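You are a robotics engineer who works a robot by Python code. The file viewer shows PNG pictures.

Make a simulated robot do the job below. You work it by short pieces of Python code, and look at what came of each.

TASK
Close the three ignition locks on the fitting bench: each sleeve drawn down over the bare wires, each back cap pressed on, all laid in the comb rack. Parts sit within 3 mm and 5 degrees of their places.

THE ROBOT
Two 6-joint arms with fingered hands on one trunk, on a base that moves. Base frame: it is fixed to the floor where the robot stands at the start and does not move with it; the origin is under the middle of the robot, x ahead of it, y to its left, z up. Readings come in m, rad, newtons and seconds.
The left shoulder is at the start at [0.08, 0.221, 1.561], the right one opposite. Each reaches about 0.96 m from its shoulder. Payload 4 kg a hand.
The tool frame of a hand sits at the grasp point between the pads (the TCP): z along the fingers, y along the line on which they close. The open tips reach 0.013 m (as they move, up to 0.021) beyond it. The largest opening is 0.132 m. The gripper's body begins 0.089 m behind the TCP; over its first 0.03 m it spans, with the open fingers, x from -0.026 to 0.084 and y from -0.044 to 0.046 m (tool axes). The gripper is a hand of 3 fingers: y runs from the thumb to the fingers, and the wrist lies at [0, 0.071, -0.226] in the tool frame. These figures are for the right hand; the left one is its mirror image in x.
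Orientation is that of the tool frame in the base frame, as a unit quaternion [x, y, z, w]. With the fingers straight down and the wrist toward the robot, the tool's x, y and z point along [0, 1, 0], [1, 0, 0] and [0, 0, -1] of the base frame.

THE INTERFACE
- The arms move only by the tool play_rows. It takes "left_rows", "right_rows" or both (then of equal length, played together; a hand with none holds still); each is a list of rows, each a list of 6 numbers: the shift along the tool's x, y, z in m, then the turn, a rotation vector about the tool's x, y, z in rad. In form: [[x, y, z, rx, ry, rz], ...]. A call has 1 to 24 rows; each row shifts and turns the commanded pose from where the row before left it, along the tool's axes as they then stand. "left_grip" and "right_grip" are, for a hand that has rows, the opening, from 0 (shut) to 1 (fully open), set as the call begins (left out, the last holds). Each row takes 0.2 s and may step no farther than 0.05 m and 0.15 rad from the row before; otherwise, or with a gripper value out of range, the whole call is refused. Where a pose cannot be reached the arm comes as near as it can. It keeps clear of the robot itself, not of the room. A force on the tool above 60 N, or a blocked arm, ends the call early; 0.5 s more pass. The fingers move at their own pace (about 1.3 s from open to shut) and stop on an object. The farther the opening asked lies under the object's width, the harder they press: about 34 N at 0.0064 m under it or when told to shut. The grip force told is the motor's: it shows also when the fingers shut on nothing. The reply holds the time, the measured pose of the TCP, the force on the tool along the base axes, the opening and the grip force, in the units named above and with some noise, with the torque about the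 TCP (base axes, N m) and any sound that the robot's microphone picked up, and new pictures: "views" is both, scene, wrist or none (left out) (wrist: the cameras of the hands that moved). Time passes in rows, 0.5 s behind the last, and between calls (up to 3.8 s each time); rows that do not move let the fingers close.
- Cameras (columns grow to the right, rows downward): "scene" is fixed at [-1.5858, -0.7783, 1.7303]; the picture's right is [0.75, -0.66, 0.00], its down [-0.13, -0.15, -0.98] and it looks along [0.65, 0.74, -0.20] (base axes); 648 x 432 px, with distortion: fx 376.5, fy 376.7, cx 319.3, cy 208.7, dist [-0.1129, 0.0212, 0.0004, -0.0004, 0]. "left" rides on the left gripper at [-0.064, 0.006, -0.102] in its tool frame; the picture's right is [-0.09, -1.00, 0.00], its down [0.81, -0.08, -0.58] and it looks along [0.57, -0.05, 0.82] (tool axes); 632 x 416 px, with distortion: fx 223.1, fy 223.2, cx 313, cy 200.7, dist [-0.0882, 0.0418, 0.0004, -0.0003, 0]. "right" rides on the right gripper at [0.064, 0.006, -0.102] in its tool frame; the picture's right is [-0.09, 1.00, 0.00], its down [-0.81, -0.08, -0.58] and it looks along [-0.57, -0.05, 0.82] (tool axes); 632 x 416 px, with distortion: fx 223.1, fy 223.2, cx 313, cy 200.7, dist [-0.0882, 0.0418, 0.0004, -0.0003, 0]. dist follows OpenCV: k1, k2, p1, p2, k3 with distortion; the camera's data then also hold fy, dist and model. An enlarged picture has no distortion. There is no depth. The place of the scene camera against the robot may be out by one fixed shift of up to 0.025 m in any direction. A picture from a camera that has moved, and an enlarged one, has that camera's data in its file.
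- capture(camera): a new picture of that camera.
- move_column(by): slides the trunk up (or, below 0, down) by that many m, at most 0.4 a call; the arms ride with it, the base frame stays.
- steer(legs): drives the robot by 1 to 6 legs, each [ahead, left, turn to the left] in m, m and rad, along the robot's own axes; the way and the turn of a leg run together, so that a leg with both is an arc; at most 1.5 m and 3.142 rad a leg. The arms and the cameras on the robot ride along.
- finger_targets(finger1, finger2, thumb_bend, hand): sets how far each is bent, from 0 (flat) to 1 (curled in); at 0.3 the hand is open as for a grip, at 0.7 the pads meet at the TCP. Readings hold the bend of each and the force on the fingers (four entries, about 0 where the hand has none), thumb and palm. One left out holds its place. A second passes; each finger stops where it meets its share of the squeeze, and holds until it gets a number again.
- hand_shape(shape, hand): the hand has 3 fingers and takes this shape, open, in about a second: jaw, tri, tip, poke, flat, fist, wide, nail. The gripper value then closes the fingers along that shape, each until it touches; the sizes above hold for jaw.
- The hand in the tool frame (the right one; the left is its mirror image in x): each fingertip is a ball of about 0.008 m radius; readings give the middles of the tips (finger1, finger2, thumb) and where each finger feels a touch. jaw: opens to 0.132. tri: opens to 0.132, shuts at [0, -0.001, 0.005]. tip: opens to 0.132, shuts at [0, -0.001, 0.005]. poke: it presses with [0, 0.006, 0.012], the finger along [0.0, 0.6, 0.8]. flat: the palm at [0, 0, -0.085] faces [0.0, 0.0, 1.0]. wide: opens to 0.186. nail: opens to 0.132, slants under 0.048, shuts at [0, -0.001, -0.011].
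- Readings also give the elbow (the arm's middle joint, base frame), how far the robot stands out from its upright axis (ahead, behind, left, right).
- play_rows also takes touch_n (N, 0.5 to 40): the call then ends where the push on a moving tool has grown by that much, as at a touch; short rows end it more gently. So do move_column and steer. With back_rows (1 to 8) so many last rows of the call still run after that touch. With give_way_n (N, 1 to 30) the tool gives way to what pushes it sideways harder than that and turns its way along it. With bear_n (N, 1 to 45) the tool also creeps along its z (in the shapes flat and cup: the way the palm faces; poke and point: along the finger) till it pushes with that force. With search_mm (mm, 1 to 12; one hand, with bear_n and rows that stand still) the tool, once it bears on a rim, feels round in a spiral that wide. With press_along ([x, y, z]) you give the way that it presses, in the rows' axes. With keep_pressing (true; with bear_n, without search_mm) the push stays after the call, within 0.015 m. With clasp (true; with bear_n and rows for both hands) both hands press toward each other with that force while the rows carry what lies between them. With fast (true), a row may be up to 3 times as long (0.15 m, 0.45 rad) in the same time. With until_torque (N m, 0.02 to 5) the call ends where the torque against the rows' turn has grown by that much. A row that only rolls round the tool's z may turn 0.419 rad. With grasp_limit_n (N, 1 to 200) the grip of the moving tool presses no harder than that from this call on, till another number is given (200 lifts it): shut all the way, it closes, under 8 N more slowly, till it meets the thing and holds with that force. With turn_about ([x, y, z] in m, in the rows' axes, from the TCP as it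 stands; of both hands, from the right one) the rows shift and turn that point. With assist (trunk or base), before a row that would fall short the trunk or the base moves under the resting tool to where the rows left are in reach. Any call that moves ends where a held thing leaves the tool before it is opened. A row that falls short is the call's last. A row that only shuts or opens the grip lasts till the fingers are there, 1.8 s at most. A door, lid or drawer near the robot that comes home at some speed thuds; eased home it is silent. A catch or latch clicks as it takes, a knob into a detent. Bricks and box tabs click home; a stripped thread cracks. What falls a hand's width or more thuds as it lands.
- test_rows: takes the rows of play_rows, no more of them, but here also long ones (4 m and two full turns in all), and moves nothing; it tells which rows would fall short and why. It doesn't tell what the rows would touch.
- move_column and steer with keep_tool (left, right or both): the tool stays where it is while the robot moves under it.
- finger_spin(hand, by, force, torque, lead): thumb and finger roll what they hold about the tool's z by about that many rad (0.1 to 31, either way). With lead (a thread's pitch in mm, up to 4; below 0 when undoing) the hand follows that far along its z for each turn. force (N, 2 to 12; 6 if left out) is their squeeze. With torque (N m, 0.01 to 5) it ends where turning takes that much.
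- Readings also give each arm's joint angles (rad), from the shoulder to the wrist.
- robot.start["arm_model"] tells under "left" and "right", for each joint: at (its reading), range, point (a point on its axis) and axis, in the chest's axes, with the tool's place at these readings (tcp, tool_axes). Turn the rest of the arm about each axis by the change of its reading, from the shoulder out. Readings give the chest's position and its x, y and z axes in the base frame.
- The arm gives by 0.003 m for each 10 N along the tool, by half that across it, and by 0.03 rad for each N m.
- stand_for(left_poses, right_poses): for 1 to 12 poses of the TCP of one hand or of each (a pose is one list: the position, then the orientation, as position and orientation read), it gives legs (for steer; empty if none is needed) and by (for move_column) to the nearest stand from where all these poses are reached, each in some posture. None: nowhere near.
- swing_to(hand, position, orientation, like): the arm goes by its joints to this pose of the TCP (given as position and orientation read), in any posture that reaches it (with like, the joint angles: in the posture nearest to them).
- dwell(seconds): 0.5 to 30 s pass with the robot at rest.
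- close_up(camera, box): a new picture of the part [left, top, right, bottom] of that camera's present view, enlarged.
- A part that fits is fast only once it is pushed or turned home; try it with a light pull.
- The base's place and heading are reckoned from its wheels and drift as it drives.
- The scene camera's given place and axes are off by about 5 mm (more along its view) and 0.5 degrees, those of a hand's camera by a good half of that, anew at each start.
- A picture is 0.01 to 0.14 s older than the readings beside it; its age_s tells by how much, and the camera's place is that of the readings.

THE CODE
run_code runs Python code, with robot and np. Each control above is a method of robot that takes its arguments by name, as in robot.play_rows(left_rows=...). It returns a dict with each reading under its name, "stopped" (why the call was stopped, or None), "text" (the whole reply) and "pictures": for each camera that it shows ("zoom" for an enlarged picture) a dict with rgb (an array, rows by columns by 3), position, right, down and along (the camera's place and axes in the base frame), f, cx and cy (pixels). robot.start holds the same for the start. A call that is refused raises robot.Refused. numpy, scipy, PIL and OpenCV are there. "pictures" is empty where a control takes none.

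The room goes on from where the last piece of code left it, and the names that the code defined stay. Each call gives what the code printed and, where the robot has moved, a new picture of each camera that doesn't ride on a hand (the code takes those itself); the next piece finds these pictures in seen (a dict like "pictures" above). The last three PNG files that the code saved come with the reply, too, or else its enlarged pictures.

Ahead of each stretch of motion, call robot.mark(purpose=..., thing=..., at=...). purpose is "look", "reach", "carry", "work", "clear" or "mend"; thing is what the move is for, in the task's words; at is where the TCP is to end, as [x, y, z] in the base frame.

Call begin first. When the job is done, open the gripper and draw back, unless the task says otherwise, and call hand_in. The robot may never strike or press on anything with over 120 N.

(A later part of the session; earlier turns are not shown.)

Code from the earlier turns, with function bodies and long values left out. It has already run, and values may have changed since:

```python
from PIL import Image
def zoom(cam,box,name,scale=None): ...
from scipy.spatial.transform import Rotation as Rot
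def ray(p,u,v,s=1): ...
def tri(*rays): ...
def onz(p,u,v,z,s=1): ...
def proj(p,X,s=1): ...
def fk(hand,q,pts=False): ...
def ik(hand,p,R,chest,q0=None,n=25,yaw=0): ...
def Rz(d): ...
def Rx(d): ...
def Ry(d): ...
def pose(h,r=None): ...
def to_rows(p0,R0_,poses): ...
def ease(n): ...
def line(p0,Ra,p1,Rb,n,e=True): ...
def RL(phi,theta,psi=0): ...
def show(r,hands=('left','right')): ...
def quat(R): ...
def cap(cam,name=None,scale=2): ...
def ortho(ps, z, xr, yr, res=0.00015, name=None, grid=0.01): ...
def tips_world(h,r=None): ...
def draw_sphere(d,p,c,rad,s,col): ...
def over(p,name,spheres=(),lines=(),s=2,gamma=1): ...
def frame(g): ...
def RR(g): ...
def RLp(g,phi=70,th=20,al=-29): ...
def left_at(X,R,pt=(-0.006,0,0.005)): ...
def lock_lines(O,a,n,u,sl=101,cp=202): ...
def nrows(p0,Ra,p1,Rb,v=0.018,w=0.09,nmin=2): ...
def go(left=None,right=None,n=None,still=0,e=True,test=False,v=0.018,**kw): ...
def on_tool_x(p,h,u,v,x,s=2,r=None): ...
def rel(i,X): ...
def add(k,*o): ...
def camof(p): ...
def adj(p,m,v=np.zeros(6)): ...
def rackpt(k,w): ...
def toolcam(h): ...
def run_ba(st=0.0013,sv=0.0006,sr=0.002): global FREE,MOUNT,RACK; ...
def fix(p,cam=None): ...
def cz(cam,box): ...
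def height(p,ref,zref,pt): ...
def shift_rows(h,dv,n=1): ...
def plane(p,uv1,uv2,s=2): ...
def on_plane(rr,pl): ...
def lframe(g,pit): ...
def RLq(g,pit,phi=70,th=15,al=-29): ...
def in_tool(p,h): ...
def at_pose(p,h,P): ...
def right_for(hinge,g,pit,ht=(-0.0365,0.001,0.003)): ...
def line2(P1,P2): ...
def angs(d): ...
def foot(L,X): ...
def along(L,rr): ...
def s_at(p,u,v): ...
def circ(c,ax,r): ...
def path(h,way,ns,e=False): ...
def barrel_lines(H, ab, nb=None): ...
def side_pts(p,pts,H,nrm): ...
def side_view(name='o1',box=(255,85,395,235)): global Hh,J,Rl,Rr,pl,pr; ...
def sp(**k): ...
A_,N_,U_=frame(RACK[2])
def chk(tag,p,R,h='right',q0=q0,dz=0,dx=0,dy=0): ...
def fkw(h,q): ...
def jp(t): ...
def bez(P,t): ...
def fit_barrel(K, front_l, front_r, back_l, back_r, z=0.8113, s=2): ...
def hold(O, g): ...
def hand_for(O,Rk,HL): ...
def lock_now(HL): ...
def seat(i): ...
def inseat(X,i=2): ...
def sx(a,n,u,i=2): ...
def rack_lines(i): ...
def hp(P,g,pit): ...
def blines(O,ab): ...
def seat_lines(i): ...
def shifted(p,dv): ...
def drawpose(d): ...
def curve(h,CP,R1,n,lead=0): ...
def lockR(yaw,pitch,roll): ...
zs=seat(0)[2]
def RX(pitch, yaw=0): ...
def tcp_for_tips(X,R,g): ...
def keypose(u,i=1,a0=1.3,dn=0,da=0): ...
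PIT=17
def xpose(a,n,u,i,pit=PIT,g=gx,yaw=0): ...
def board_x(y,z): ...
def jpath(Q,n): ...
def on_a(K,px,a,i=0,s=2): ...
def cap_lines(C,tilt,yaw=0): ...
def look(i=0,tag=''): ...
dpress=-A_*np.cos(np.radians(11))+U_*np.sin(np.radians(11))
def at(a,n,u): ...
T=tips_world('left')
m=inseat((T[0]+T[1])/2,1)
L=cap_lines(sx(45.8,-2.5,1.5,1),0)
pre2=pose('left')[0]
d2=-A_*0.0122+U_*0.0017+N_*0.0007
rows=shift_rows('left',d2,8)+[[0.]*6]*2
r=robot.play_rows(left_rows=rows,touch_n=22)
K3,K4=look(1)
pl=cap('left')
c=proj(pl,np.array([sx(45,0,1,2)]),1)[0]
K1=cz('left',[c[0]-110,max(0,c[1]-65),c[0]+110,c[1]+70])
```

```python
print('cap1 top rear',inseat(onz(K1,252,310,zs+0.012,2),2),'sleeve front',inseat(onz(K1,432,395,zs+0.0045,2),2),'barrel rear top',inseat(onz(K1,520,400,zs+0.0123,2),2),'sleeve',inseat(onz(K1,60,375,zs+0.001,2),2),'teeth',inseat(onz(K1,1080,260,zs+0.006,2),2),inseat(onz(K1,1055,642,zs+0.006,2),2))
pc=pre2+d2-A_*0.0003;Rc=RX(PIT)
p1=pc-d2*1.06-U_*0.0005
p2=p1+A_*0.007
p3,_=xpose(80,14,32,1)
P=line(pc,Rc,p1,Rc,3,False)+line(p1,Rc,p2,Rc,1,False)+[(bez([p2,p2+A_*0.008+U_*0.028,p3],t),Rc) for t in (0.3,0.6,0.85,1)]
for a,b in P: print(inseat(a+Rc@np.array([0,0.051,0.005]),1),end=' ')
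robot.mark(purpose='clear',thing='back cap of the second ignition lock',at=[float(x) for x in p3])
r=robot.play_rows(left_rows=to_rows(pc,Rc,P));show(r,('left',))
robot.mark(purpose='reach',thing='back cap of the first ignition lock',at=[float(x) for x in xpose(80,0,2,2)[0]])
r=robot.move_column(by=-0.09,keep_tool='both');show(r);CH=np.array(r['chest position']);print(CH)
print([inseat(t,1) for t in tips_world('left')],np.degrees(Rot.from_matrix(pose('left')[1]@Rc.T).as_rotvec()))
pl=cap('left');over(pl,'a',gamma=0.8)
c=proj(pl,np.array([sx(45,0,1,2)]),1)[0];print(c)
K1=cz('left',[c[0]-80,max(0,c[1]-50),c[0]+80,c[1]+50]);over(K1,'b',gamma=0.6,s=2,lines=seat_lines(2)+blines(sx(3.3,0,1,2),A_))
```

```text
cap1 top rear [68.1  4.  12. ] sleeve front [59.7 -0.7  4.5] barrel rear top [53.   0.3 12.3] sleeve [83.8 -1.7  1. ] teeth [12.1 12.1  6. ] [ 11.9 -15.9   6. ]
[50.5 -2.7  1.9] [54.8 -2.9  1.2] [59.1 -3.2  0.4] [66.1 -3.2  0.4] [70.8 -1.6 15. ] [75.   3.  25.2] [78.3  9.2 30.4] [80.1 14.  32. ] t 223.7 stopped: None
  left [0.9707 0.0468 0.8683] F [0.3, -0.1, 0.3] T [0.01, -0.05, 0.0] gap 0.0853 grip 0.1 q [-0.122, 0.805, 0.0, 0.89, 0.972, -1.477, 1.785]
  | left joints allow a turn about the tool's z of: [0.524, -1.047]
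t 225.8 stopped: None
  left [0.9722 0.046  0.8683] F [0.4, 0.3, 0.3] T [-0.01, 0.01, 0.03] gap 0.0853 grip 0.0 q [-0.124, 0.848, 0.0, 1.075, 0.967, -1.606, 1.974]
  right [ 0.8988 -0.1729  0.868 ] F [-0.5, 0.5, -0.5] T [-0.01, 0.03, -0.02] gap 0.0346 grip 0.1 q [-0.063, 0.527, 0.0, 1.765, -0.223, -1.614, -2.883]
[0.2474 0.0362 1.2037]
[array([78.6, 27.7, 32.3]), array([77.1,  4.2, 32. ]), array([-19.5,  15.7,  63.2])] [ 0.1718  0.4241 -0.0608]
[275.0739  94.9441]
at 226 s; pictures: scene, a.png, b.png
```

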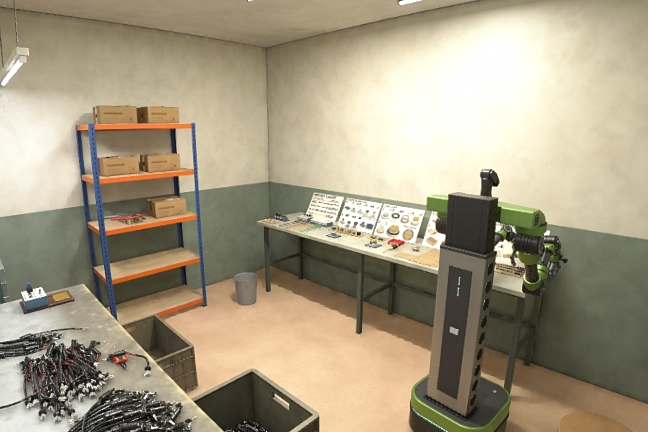

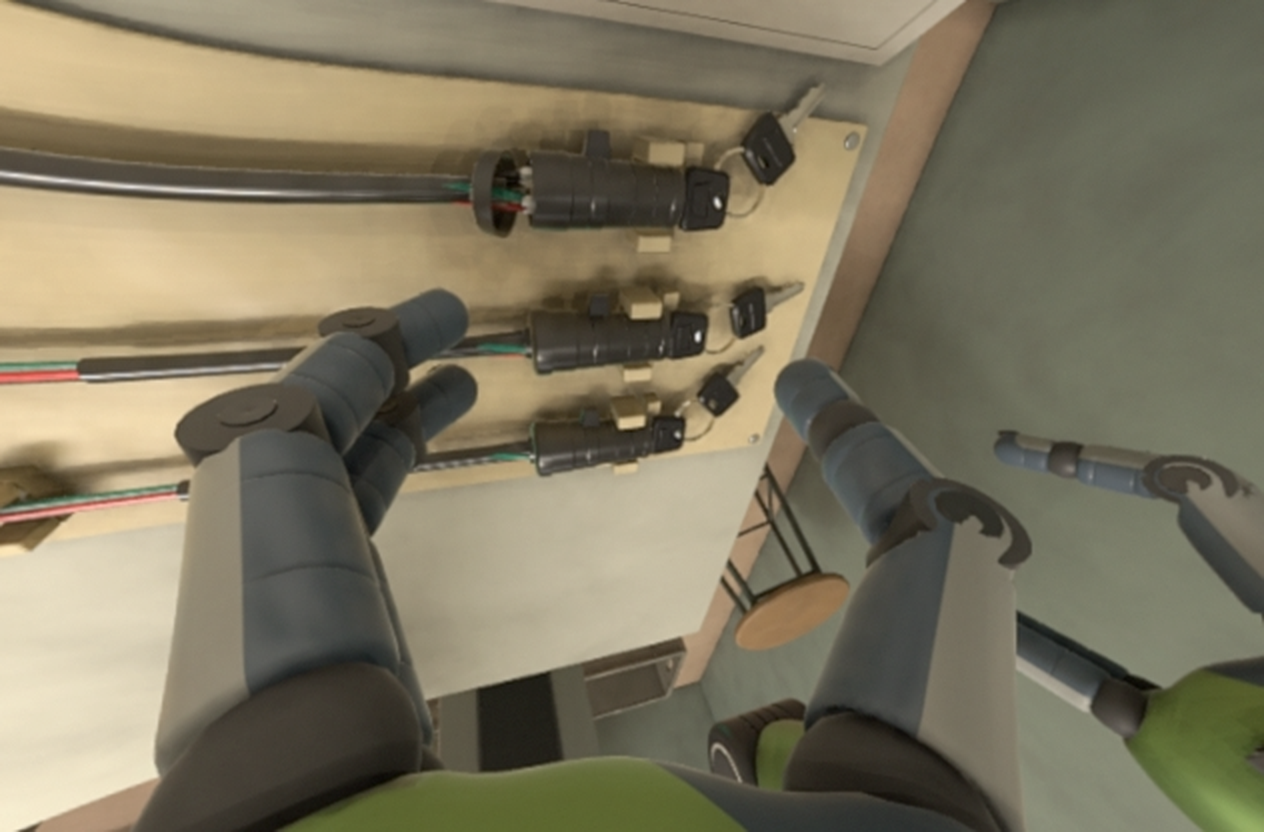

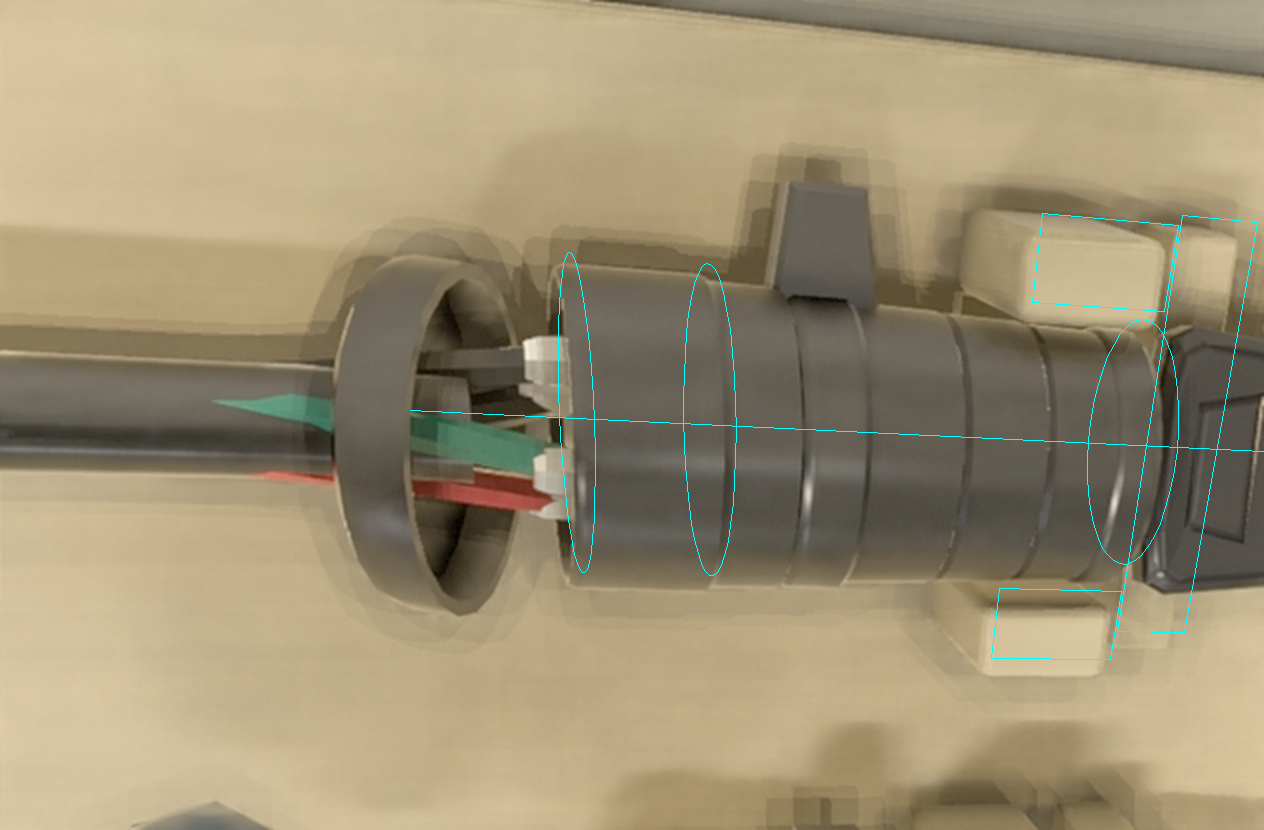

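```python
B=[onz(pl,*px,0.8007,2) for px in ((600,14),(700,31),(872,65))];print([b.round(3) for b in B],[inseat(b,2) for b in B])
sl=inseat(onz(K1,150,413,zs+0.001,2),2);ct=inseat(onz(K1,334,420,zs+0.012,2),2);print(sl,ct)
T=tips_world('left');m=inseat((T[0]+T[1])/2,2);p,R=pose('left');Rc=RX(PIT)
def at(a,n,u): return p+(A_*(a-m[0])+N_*(n-m[1])+U_*(u-m[2]))/1e3
pe=at(ct[0]+12.5,sl[1],3.0)
cam=pe+Rc@np.array([-0.084,0,-0.089]);print('camera corner',inseat(cam,2),'board n there',inseat(B[1],2)[1]+(cam[2]-0.8007)*1e3*np.tan(np.radians(29)))
P=[(bez([p,at(ct[0]+14,sl[1]-4,36),at(ct[0]+14,sl[1],28),pe],t),Rc) for t in ease(8)]
rows=to_rows(p,R,P)
tx=robot.test_rows(left_rows=rows)['text'];print(tx)
if 'fall short' not in tx:
    r=robot.play_rows(left_rows=rows,touch_n=4);show(r,('left',))
    K3,K4=look(2)
    K1=cz('left',[160,120,310,230]);over(K1,'a',gamma=0.6,s=2)
```

```text
[array([1.055, 0.049, 0.801]), array([1.058, 0.017, 0.801]), array([ 1.062, -0.053,  0.801])] [array([ 28.2,  46.5, -15.8]), array([ -4.4,  46.5, -15.8]), array([-74.3,  45.6, -15.8])]
[81.8 -1.   1. ] [68.9  1.2 12. ]
camera corner [ 60.9  83.  107.7] board n there 114.96333358959644
every row is in reach
left fingertips at the last pose, as now bent (base frame): [[1.014, 0.1, 0.819], [0.99, 0.098, 0.819], [1.01, 0.002, 0.85]]
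t 229.3 stopped: None
  left [1.007  0.0511 0.8387] F [1.2, 0.3, 0.1] T [0.02, 0.0, 0.0] gap 0.0853 grip 0.0 q [-0.11, 0.96, 0.0, 0.773, 0.97, -1.503, 1.799]
  | left joints allow a turn about the tool's z of: [0.349, -1.047]
[array([81. , 10.3,  2.8]), array([ 80.8, -13.5,   2. ]), array([-17.1,  -2. ,  33.7])] [0.2, 0.0, 0.1, 0.0, 0.1, 0.2] None [[-0.0118, 0.0508, 0.0049], [0.012, 0.0508, 0.0056], [0.0003, -0.052, 0.0038]] [0.44, 0.44, 0.44]
at 229 s; pictures: scene, b.png, a.png
```

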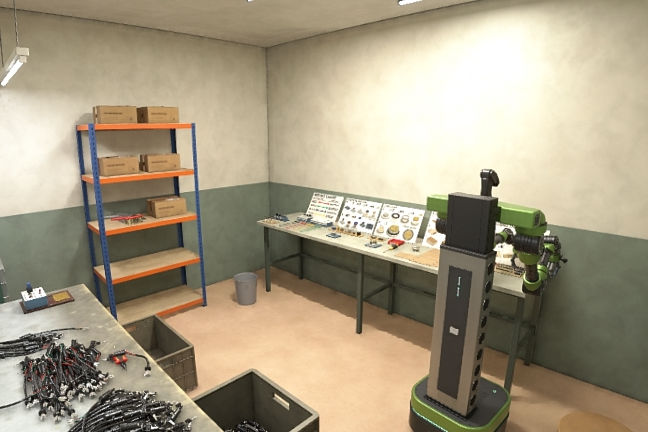

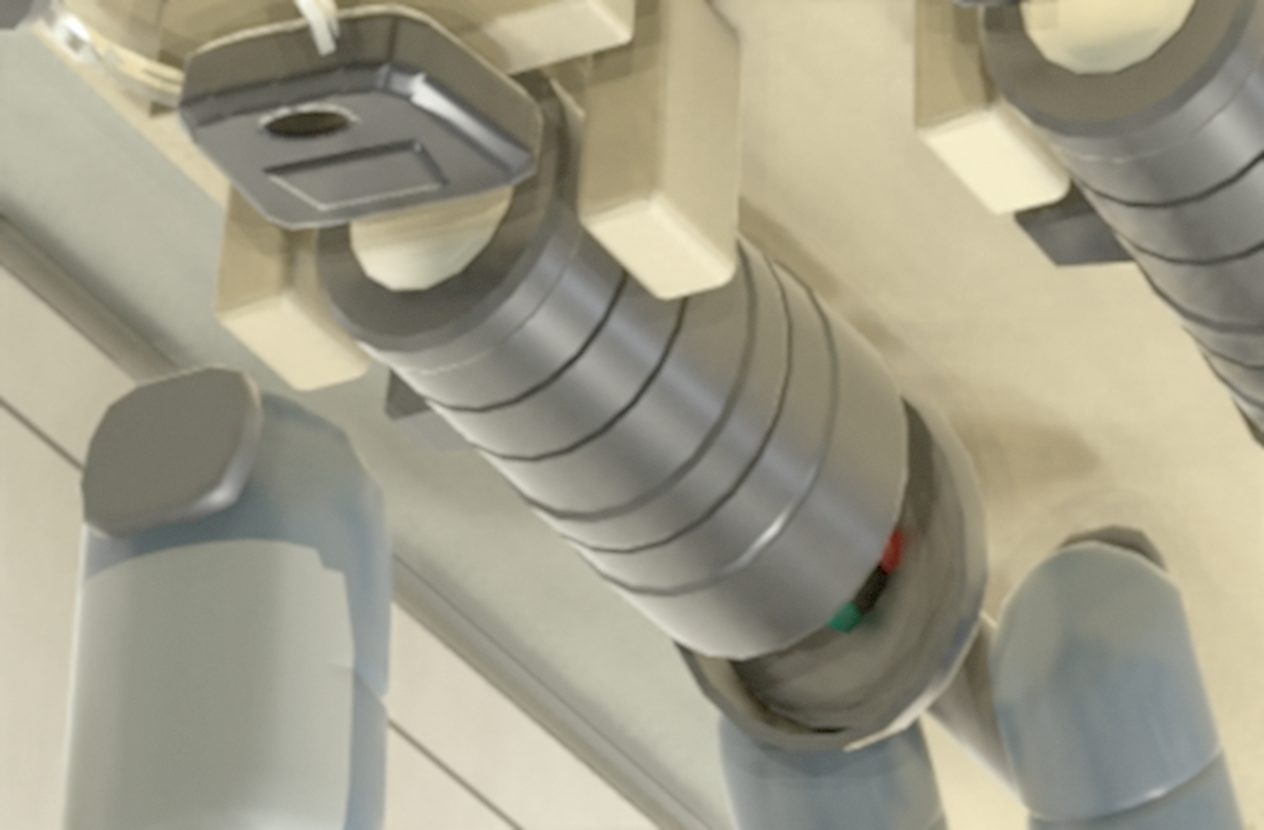

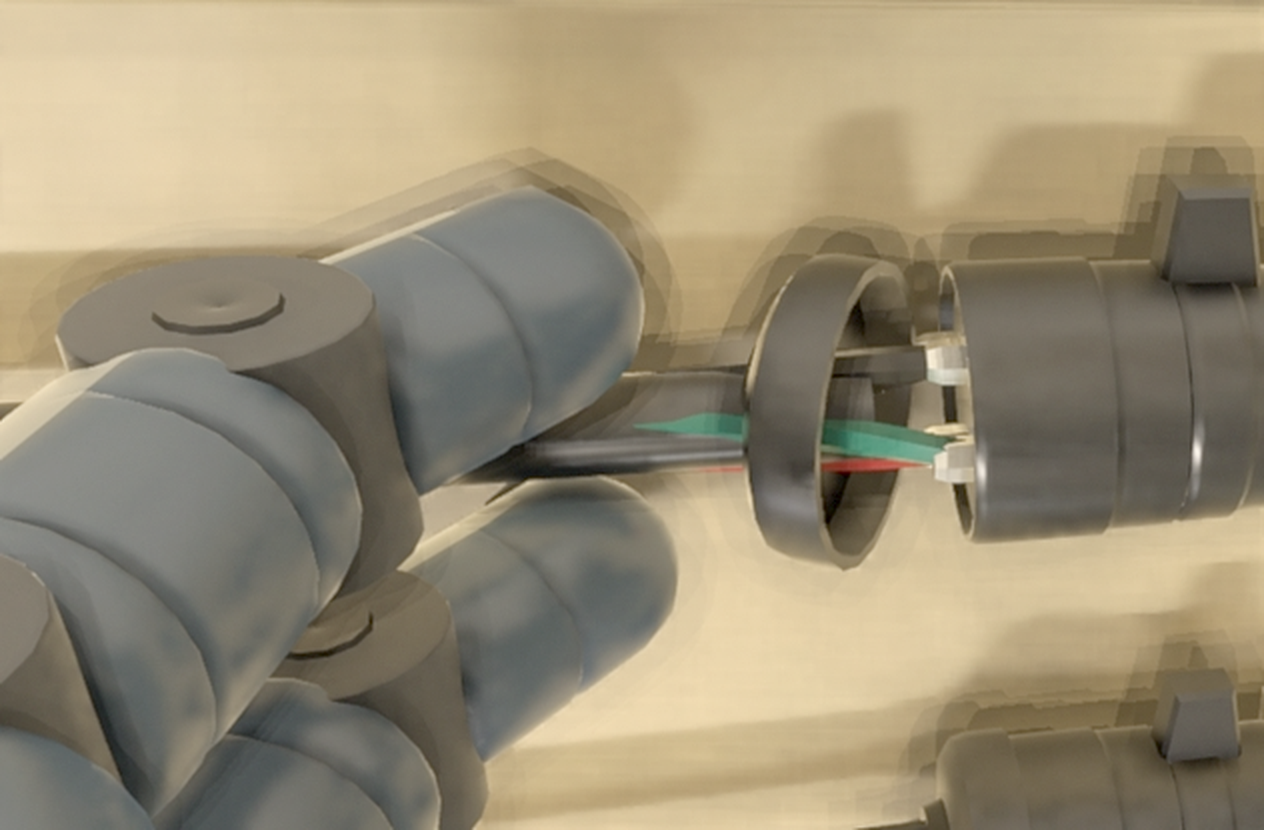

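```python
p,R=pose('left')
p1=p-A_*0.006-U_*0.0006+N_*0.0005;p2=p-A_*0.0165-U_*0.0006+N_*0.0007;p3=p-A_*0.0222+U_*0.0003+N_*0.0007
robot.mark(purpose='work',thing='back cap of the first ignition lock',at=[float(x) for x in p3+dpress*0.006])
rows=to_rows(p,R,line(p,R,p1,R,2,False)+line(p1,R,p2,R,3,False)+line(p2,R,p3,R,3,False))
r=robot.play_rows(left_rows=rows,touch_n=4);show(r,('left',))
K3,K4=look(2)
```

```text
t 231.5 stopped: None
  left [1.009  0.0292 0.8388] F [-0.7, 0.1, -0.6] T [-0.01, 0.05, 0.0] gap 0.0849 grip 0.1 q [-0.141, 0.99, 0.0, 0.714, 0.967, -1.461, 1.794]
  | left joints allow a turn about the tool's z of: [0.175, -1.047]
[array([59. , 10.6,  2.9]), array([ 58.8, -13.2,   2.1]), array([-39. ,  -1.7,  33.8])] [0.0, 0.1, 0.0, 0.0, 0.0, 0.0] None [[-0.0118, 0.0508, 0.0049], [0.012, 0.0508, 0.0056], [0.0003, -0.052, 0.0038]] [0.44, 0.44, 0.44]
at 232 s; pictures: scene, a.png, b.png
```

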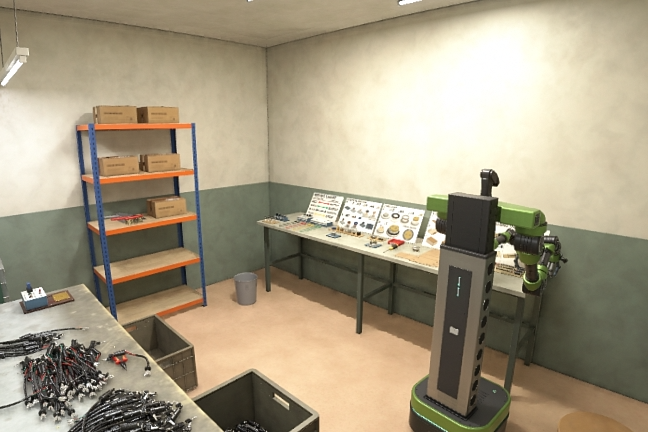

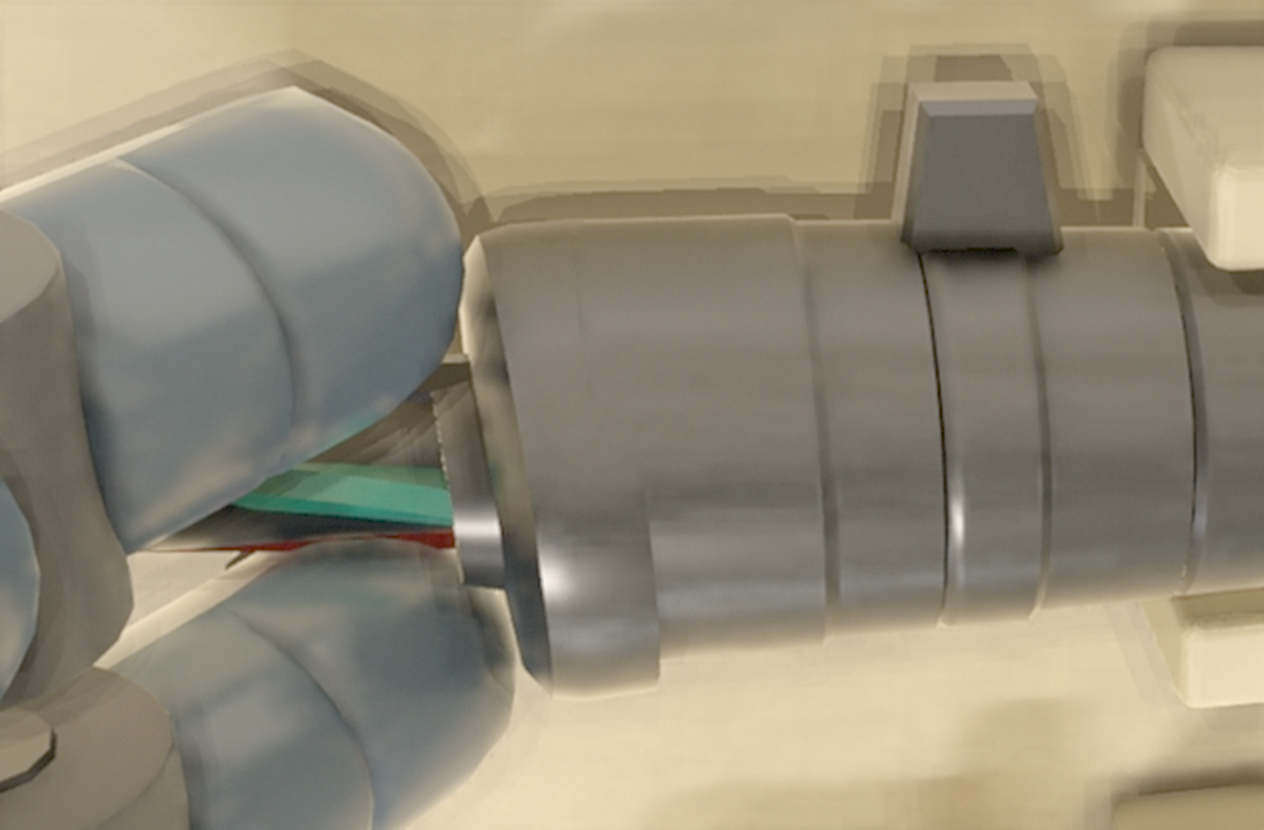

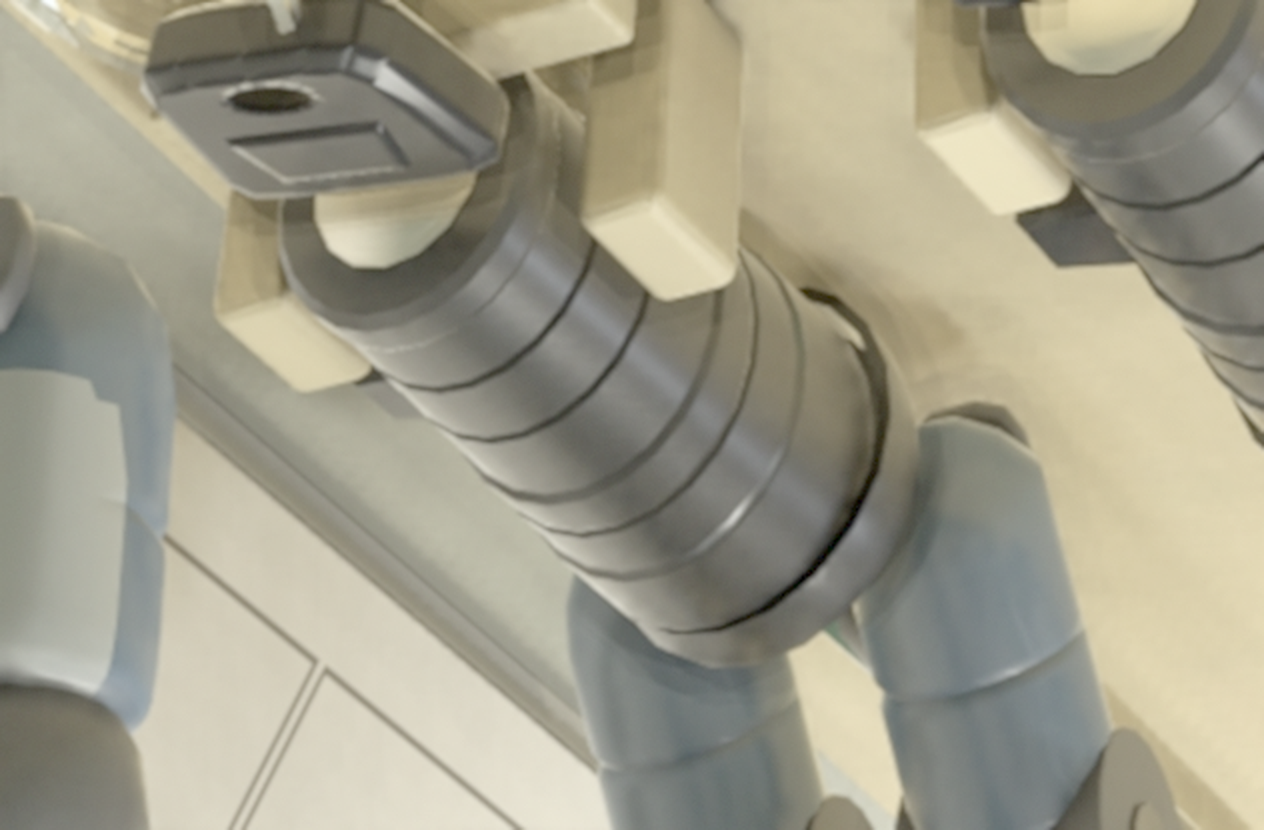

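```python
pre1=pose('left')[0]
d1=-A_*0.0138+U_*0.0016+N_*0.0009
rows=shift_rows('left',d1,9)+[[0.]*6]*2
r=robot.play_rows(left_rows=rows,touch_n=22);show(r,('left',))
K3,K4=look(2)
```

```text
t 234.4 stopped: None
  left [1.0119 0.023  0.8421] F [-1.4, 13.7, 1.1] T [0.37, 0.01, 0.0] gap 0.0869 grip 0.0 q [-0.155, 1.014, 0.0, 0.677, 0.951, -1.443, 1.794]
  | left_mean force: [-0.94, 11.94, 1.6] | left_touch: [[-0.0106, 0.0482, 0.006], [0.0108, 0.0494, 0.0062], -] | right_mean force: [-0.12, 0.1, 0.02] | left joints allow a turn about the tool's z of: [0.175, -1.047] | heard: snap
[array([54.8, 12.6,  6.1]), array([ 55.5, -11. ,   5.9]), array([-45.6,   0.9,  36.4])] [6.7, 7.6, 0.0, 0.0, 0.1, 0.1] [[-0.0106, 0.0482, 0.006], [0.0108, 0.0494, 0.0062], None] [[-0.0115, 0.0529, 0.0051], [0.0121, 0.0536, 0.005], [0.0003, -0.052, 0.0038]] [0.43, 0.42, 0.44]
at 234 s; pictures: scene, a.png, b.png
```

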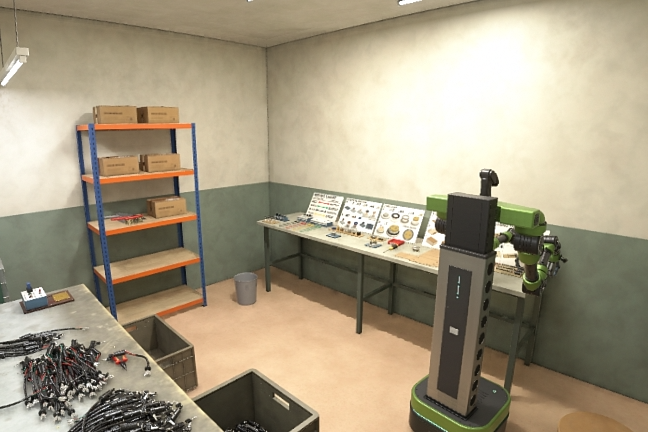

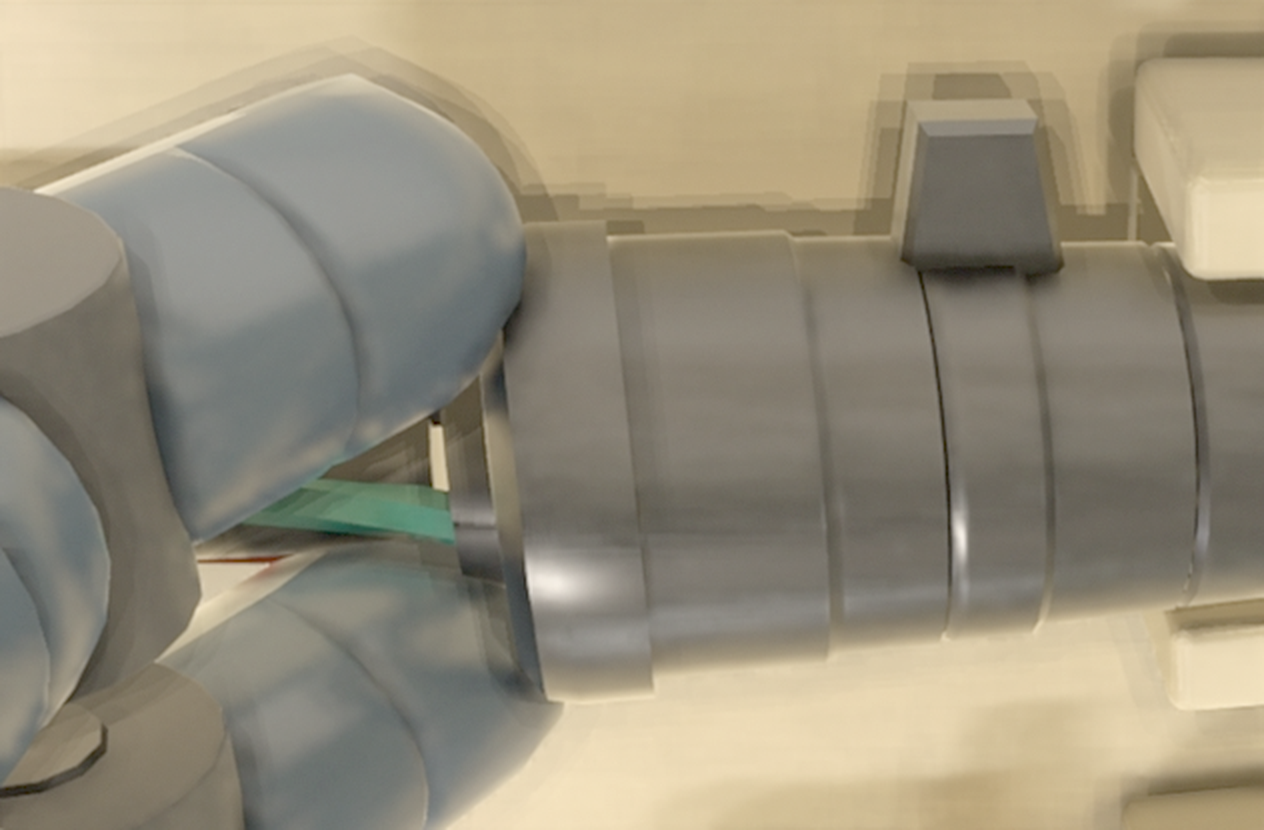

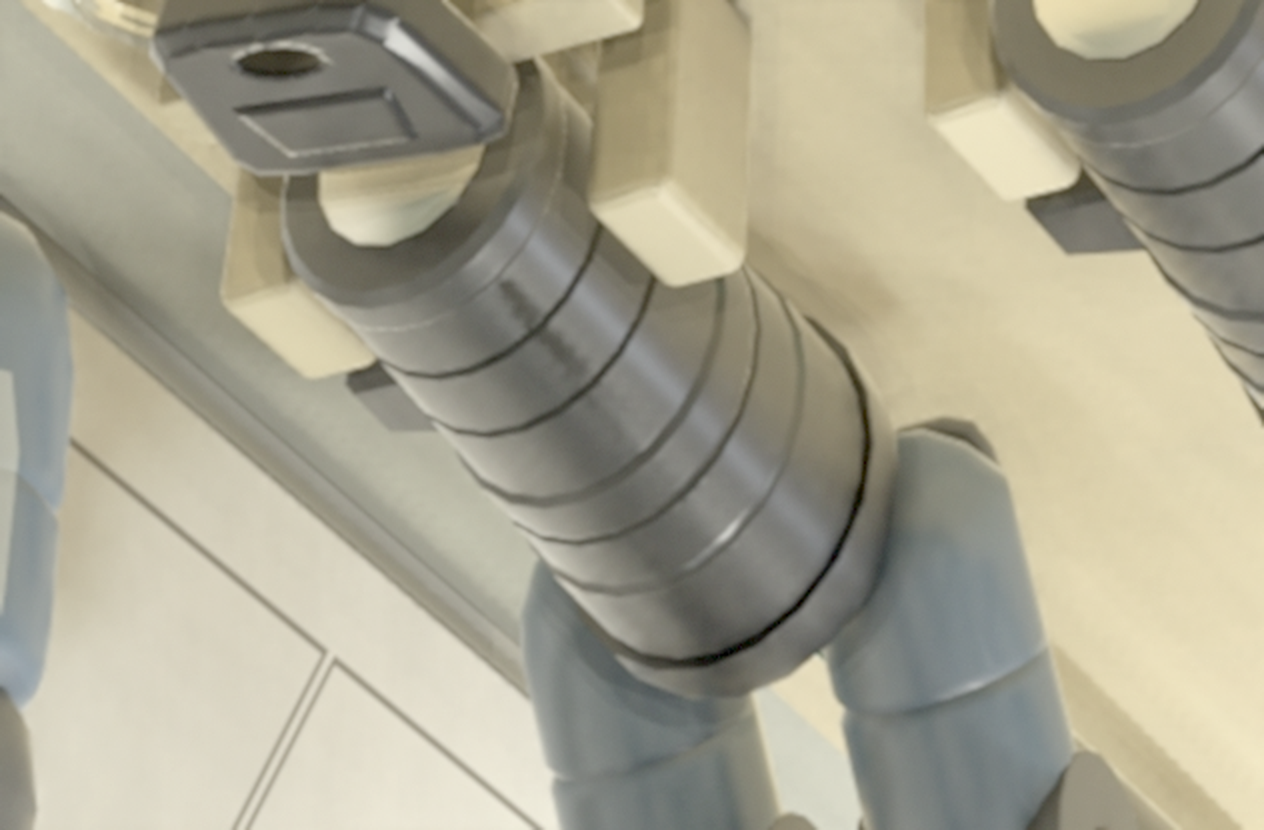

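```python
pc=pre1+d1;Rc=RX(PIT)
p1=pc-d1*0.95-U_*0.0007
p2=p1+A_*0.007
p3=sx(130,-18,105,1)
P=line(pc,Rc,p1,Rc,3,False)+line(p1,Rc,p2,Rc,1,False)+[(bez([p2,p2+A_*0.012+U_*0.05-N_*0.005,p3],t),Rc) for t in (0.2,0.4,0.58,0.74,0.87,0.96,1)]
rows=to_rows(pc,Rc,P)
tx=robot.test_rows(left_rows=rows)['text'];print(tx)
if 'fall short' not in tx:
    robot.mark(purpose='clear',thing='back cap of the first ignition lock',at=[float(x) for x in p3])
    r=robot.play_rows(left_rows=rows);show(r)
    pl=cap('left');over(pl,'a',gamma=0.8)
    c=proj(pl,np.array([sx(45,0,1,1)]),1)[0];print(c)
    K1=cz('left',[c[0]-65,c[1]-70,c[0]+65,c[1]+55]);over(K1,'b',gamma=0.6,s=2)
    c=proj(pl,np.array([sx(195,0,1,1)]),1)[0];print(c)
    K2=cz('left',[c[0]-65,c[1]-75,c[0]+65,c[1]+65]);over(K2,'c',gamma=0.7,s=2)
```

```text
every row is in reach
left fingertips at the last pose, as now bent (base frame): [[0.938, 0.193, 0.9], [0.914, 0.192, 0.9], [0.934, 0.093, 0.932]]
t 237.1 stopped: None
  left [0.9306 0.1432 0.921 ] F [0.4, 0.9, -0.2] T [-0.02, -0.03, -0.02] gap 0.0857 grip 0.0 q [0.03, 0.768, 0.0, 1.389, 1.052, -1.84, 2.091]
  right [ 0.899  -0.171   0.8666] F [0.5, 0.1, 0.3] T [-0.04, 0.02, -0.01] gap 0.0346 grip 0.1 q [-0.065, 0.527, 0.0, 1.761, -0.223, -1.613, -2.883]
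  | left joints allow a turn about the tool's z of: [0.349, -1.047]
[368.8334 110.7598]
[201.8079 107.5738]
at 237 s; pictures: scene, a.png, b.png, c.png
```

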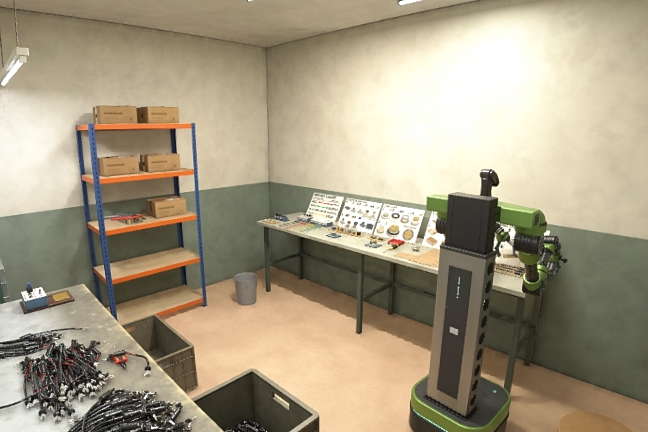

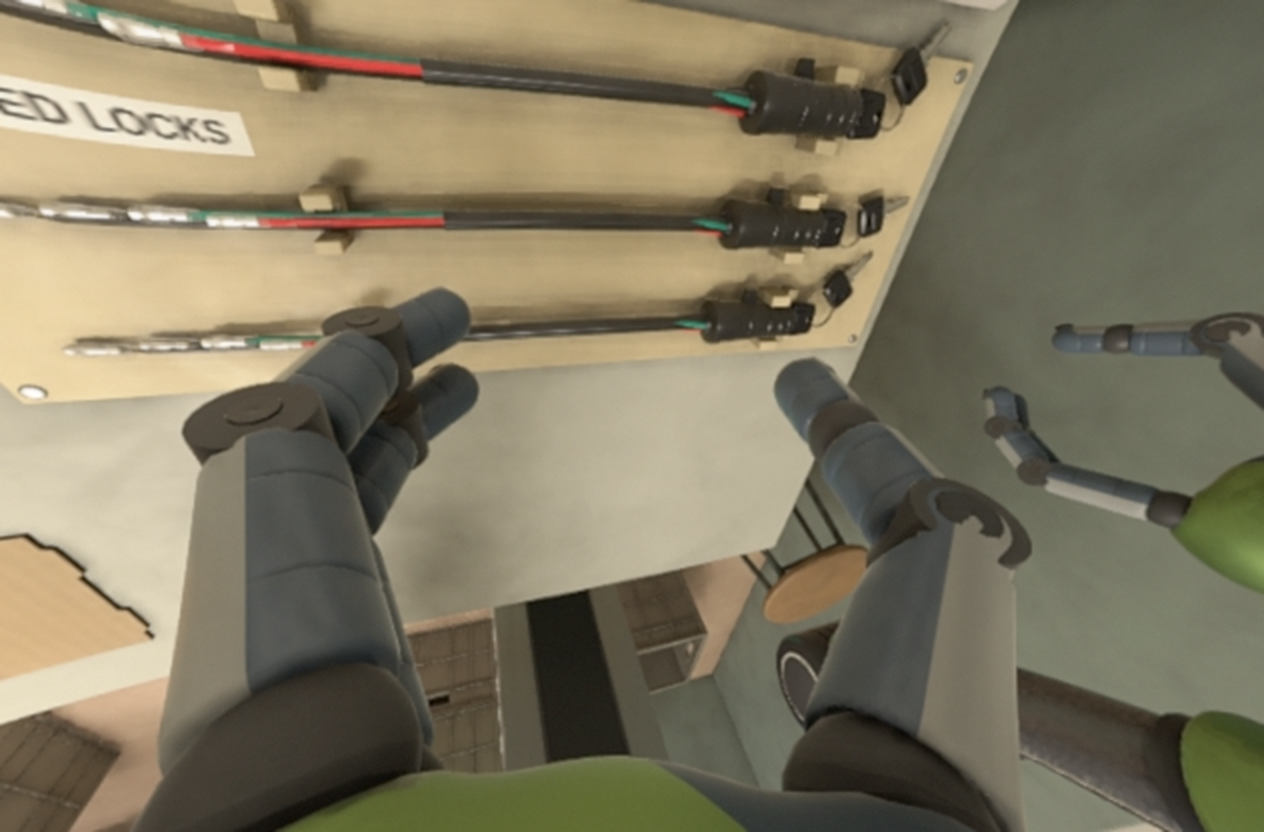

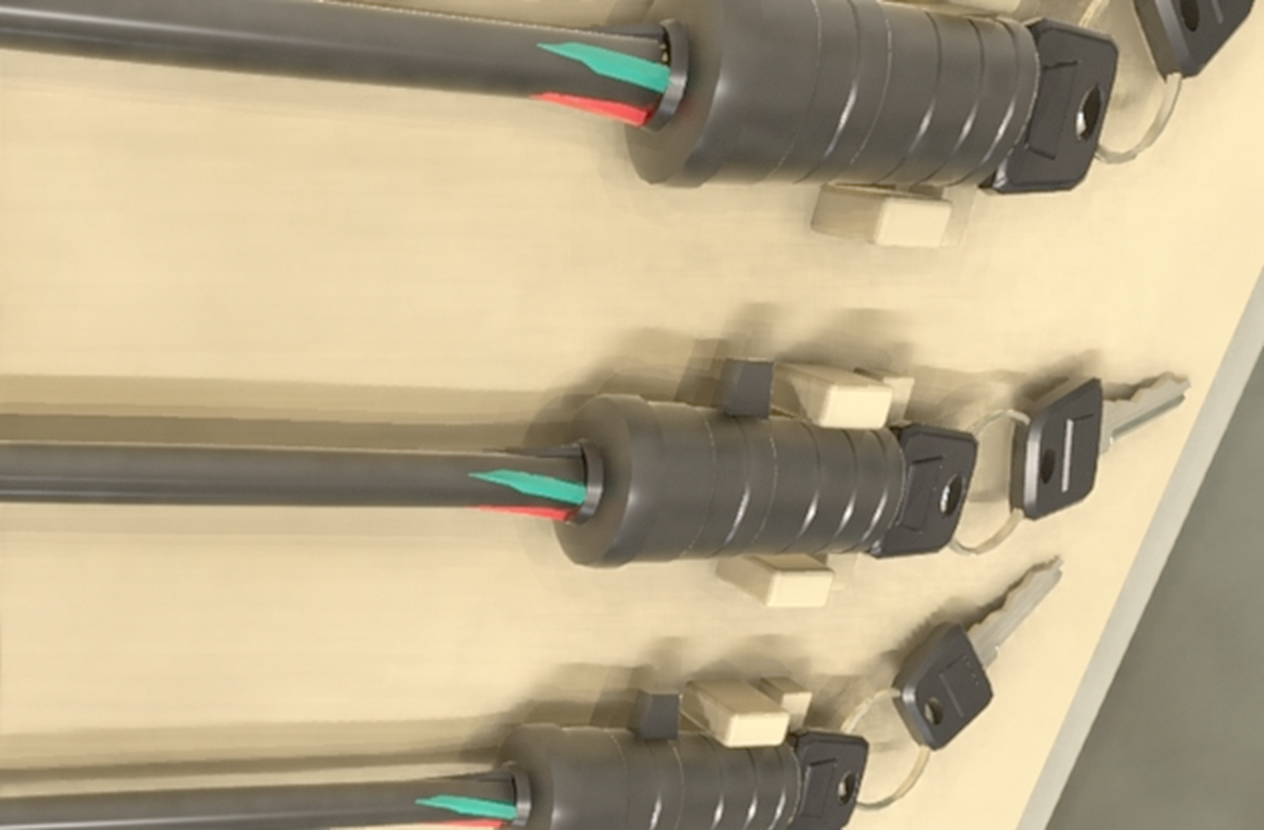

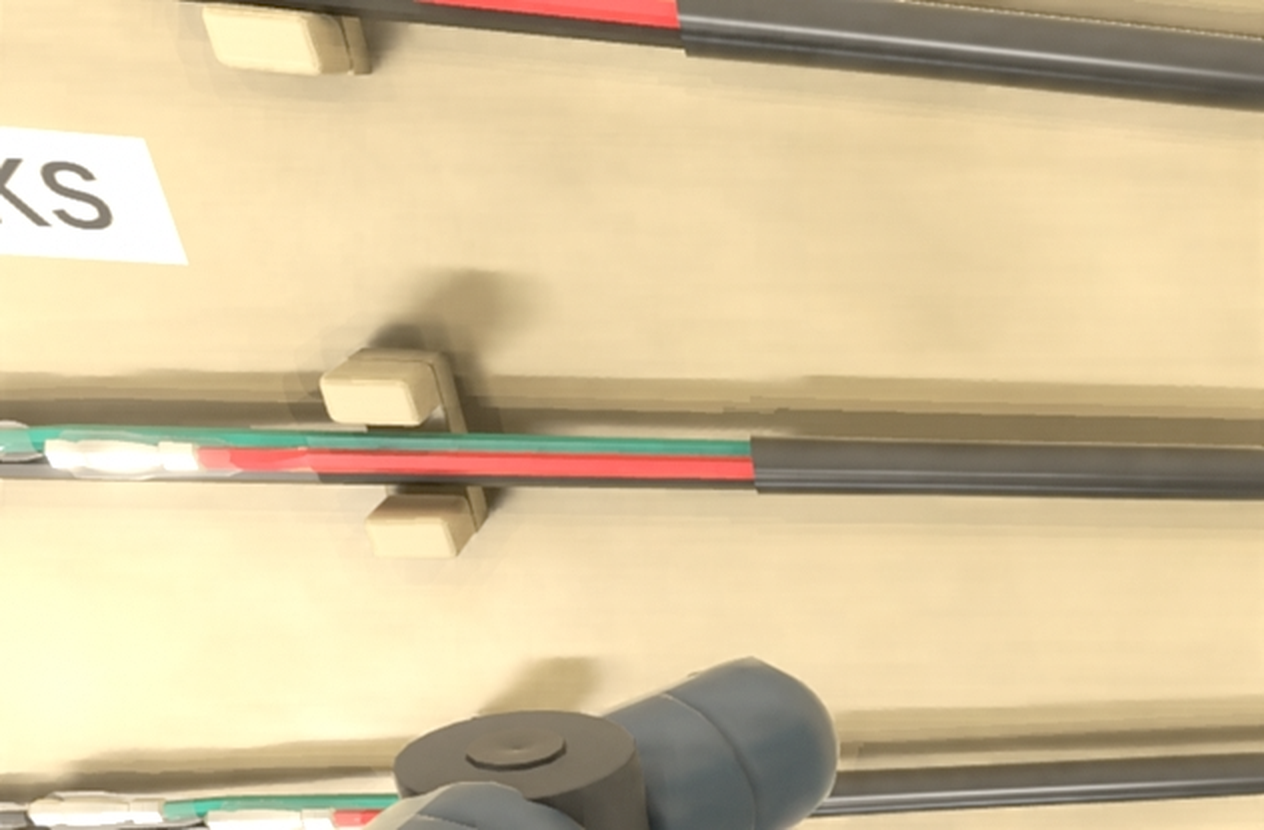

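```python
c=proj(pl,np.array([sx(195,0,1,2)]),1)[0]
K3=cz('left',[c[0]-70,0,c[0]+70,92]);over(K3,'a',gamma=0.7,s=2)
print('sleeve rear 1',inseat(onz(K2,682,25,zs+0.001,2),2),'2',inseat(onz(K2,754,465,zs+0.001,2),1))
print('fork 1',inseat(onz(K2,262,40,zs+0.0083,2),2),'2',inseat(onz(K2,413,540,zs+0.0083,2),1))
print('collar 1',inseat(onz(K1,668,75,zs+0.0065,2),2),'2',inseat(onz(K1,586,490,zs+0.0065,2),1),'3',inseat(onz(K1,517,810,zs+0.0065,2),0))
Z=[]
for i in (2,1,0):
    c=proj(pl,np.array([sx(55,0,1,i)]),1)[0]
    K=cz('left',[c[0]-20,c[1]-13,c[0]+20,c[1]+13]);Z.append(over(K,None,gamma=0.5,s=1))
w,h=Z[0].size;im=Image.new('RGB',(2*w,2*h))
for k,z in enumerate(Z): im.paste(z.resize((w,h)),((k%2)*w,(k//2)*h))
im.save('b.png')
K4=cz('right',[280,245,395,335]);over(K4,'c',gamma=0.6,s=2)
```

```text
sleeve rear 1 [182.   -5.7   1. ] 2 [180.8  -2.5   1. ]
fork 1 [223.7 -11.4   8.3] 2 [223.3 -11.2   8.3]
collar 1 [55.3 -3.   6.5] 2 [54.3 -1.3  6.5] 3 [54.4 -1.   6.5]
at 237 s; pictures: a.png, b.png, c.png
```

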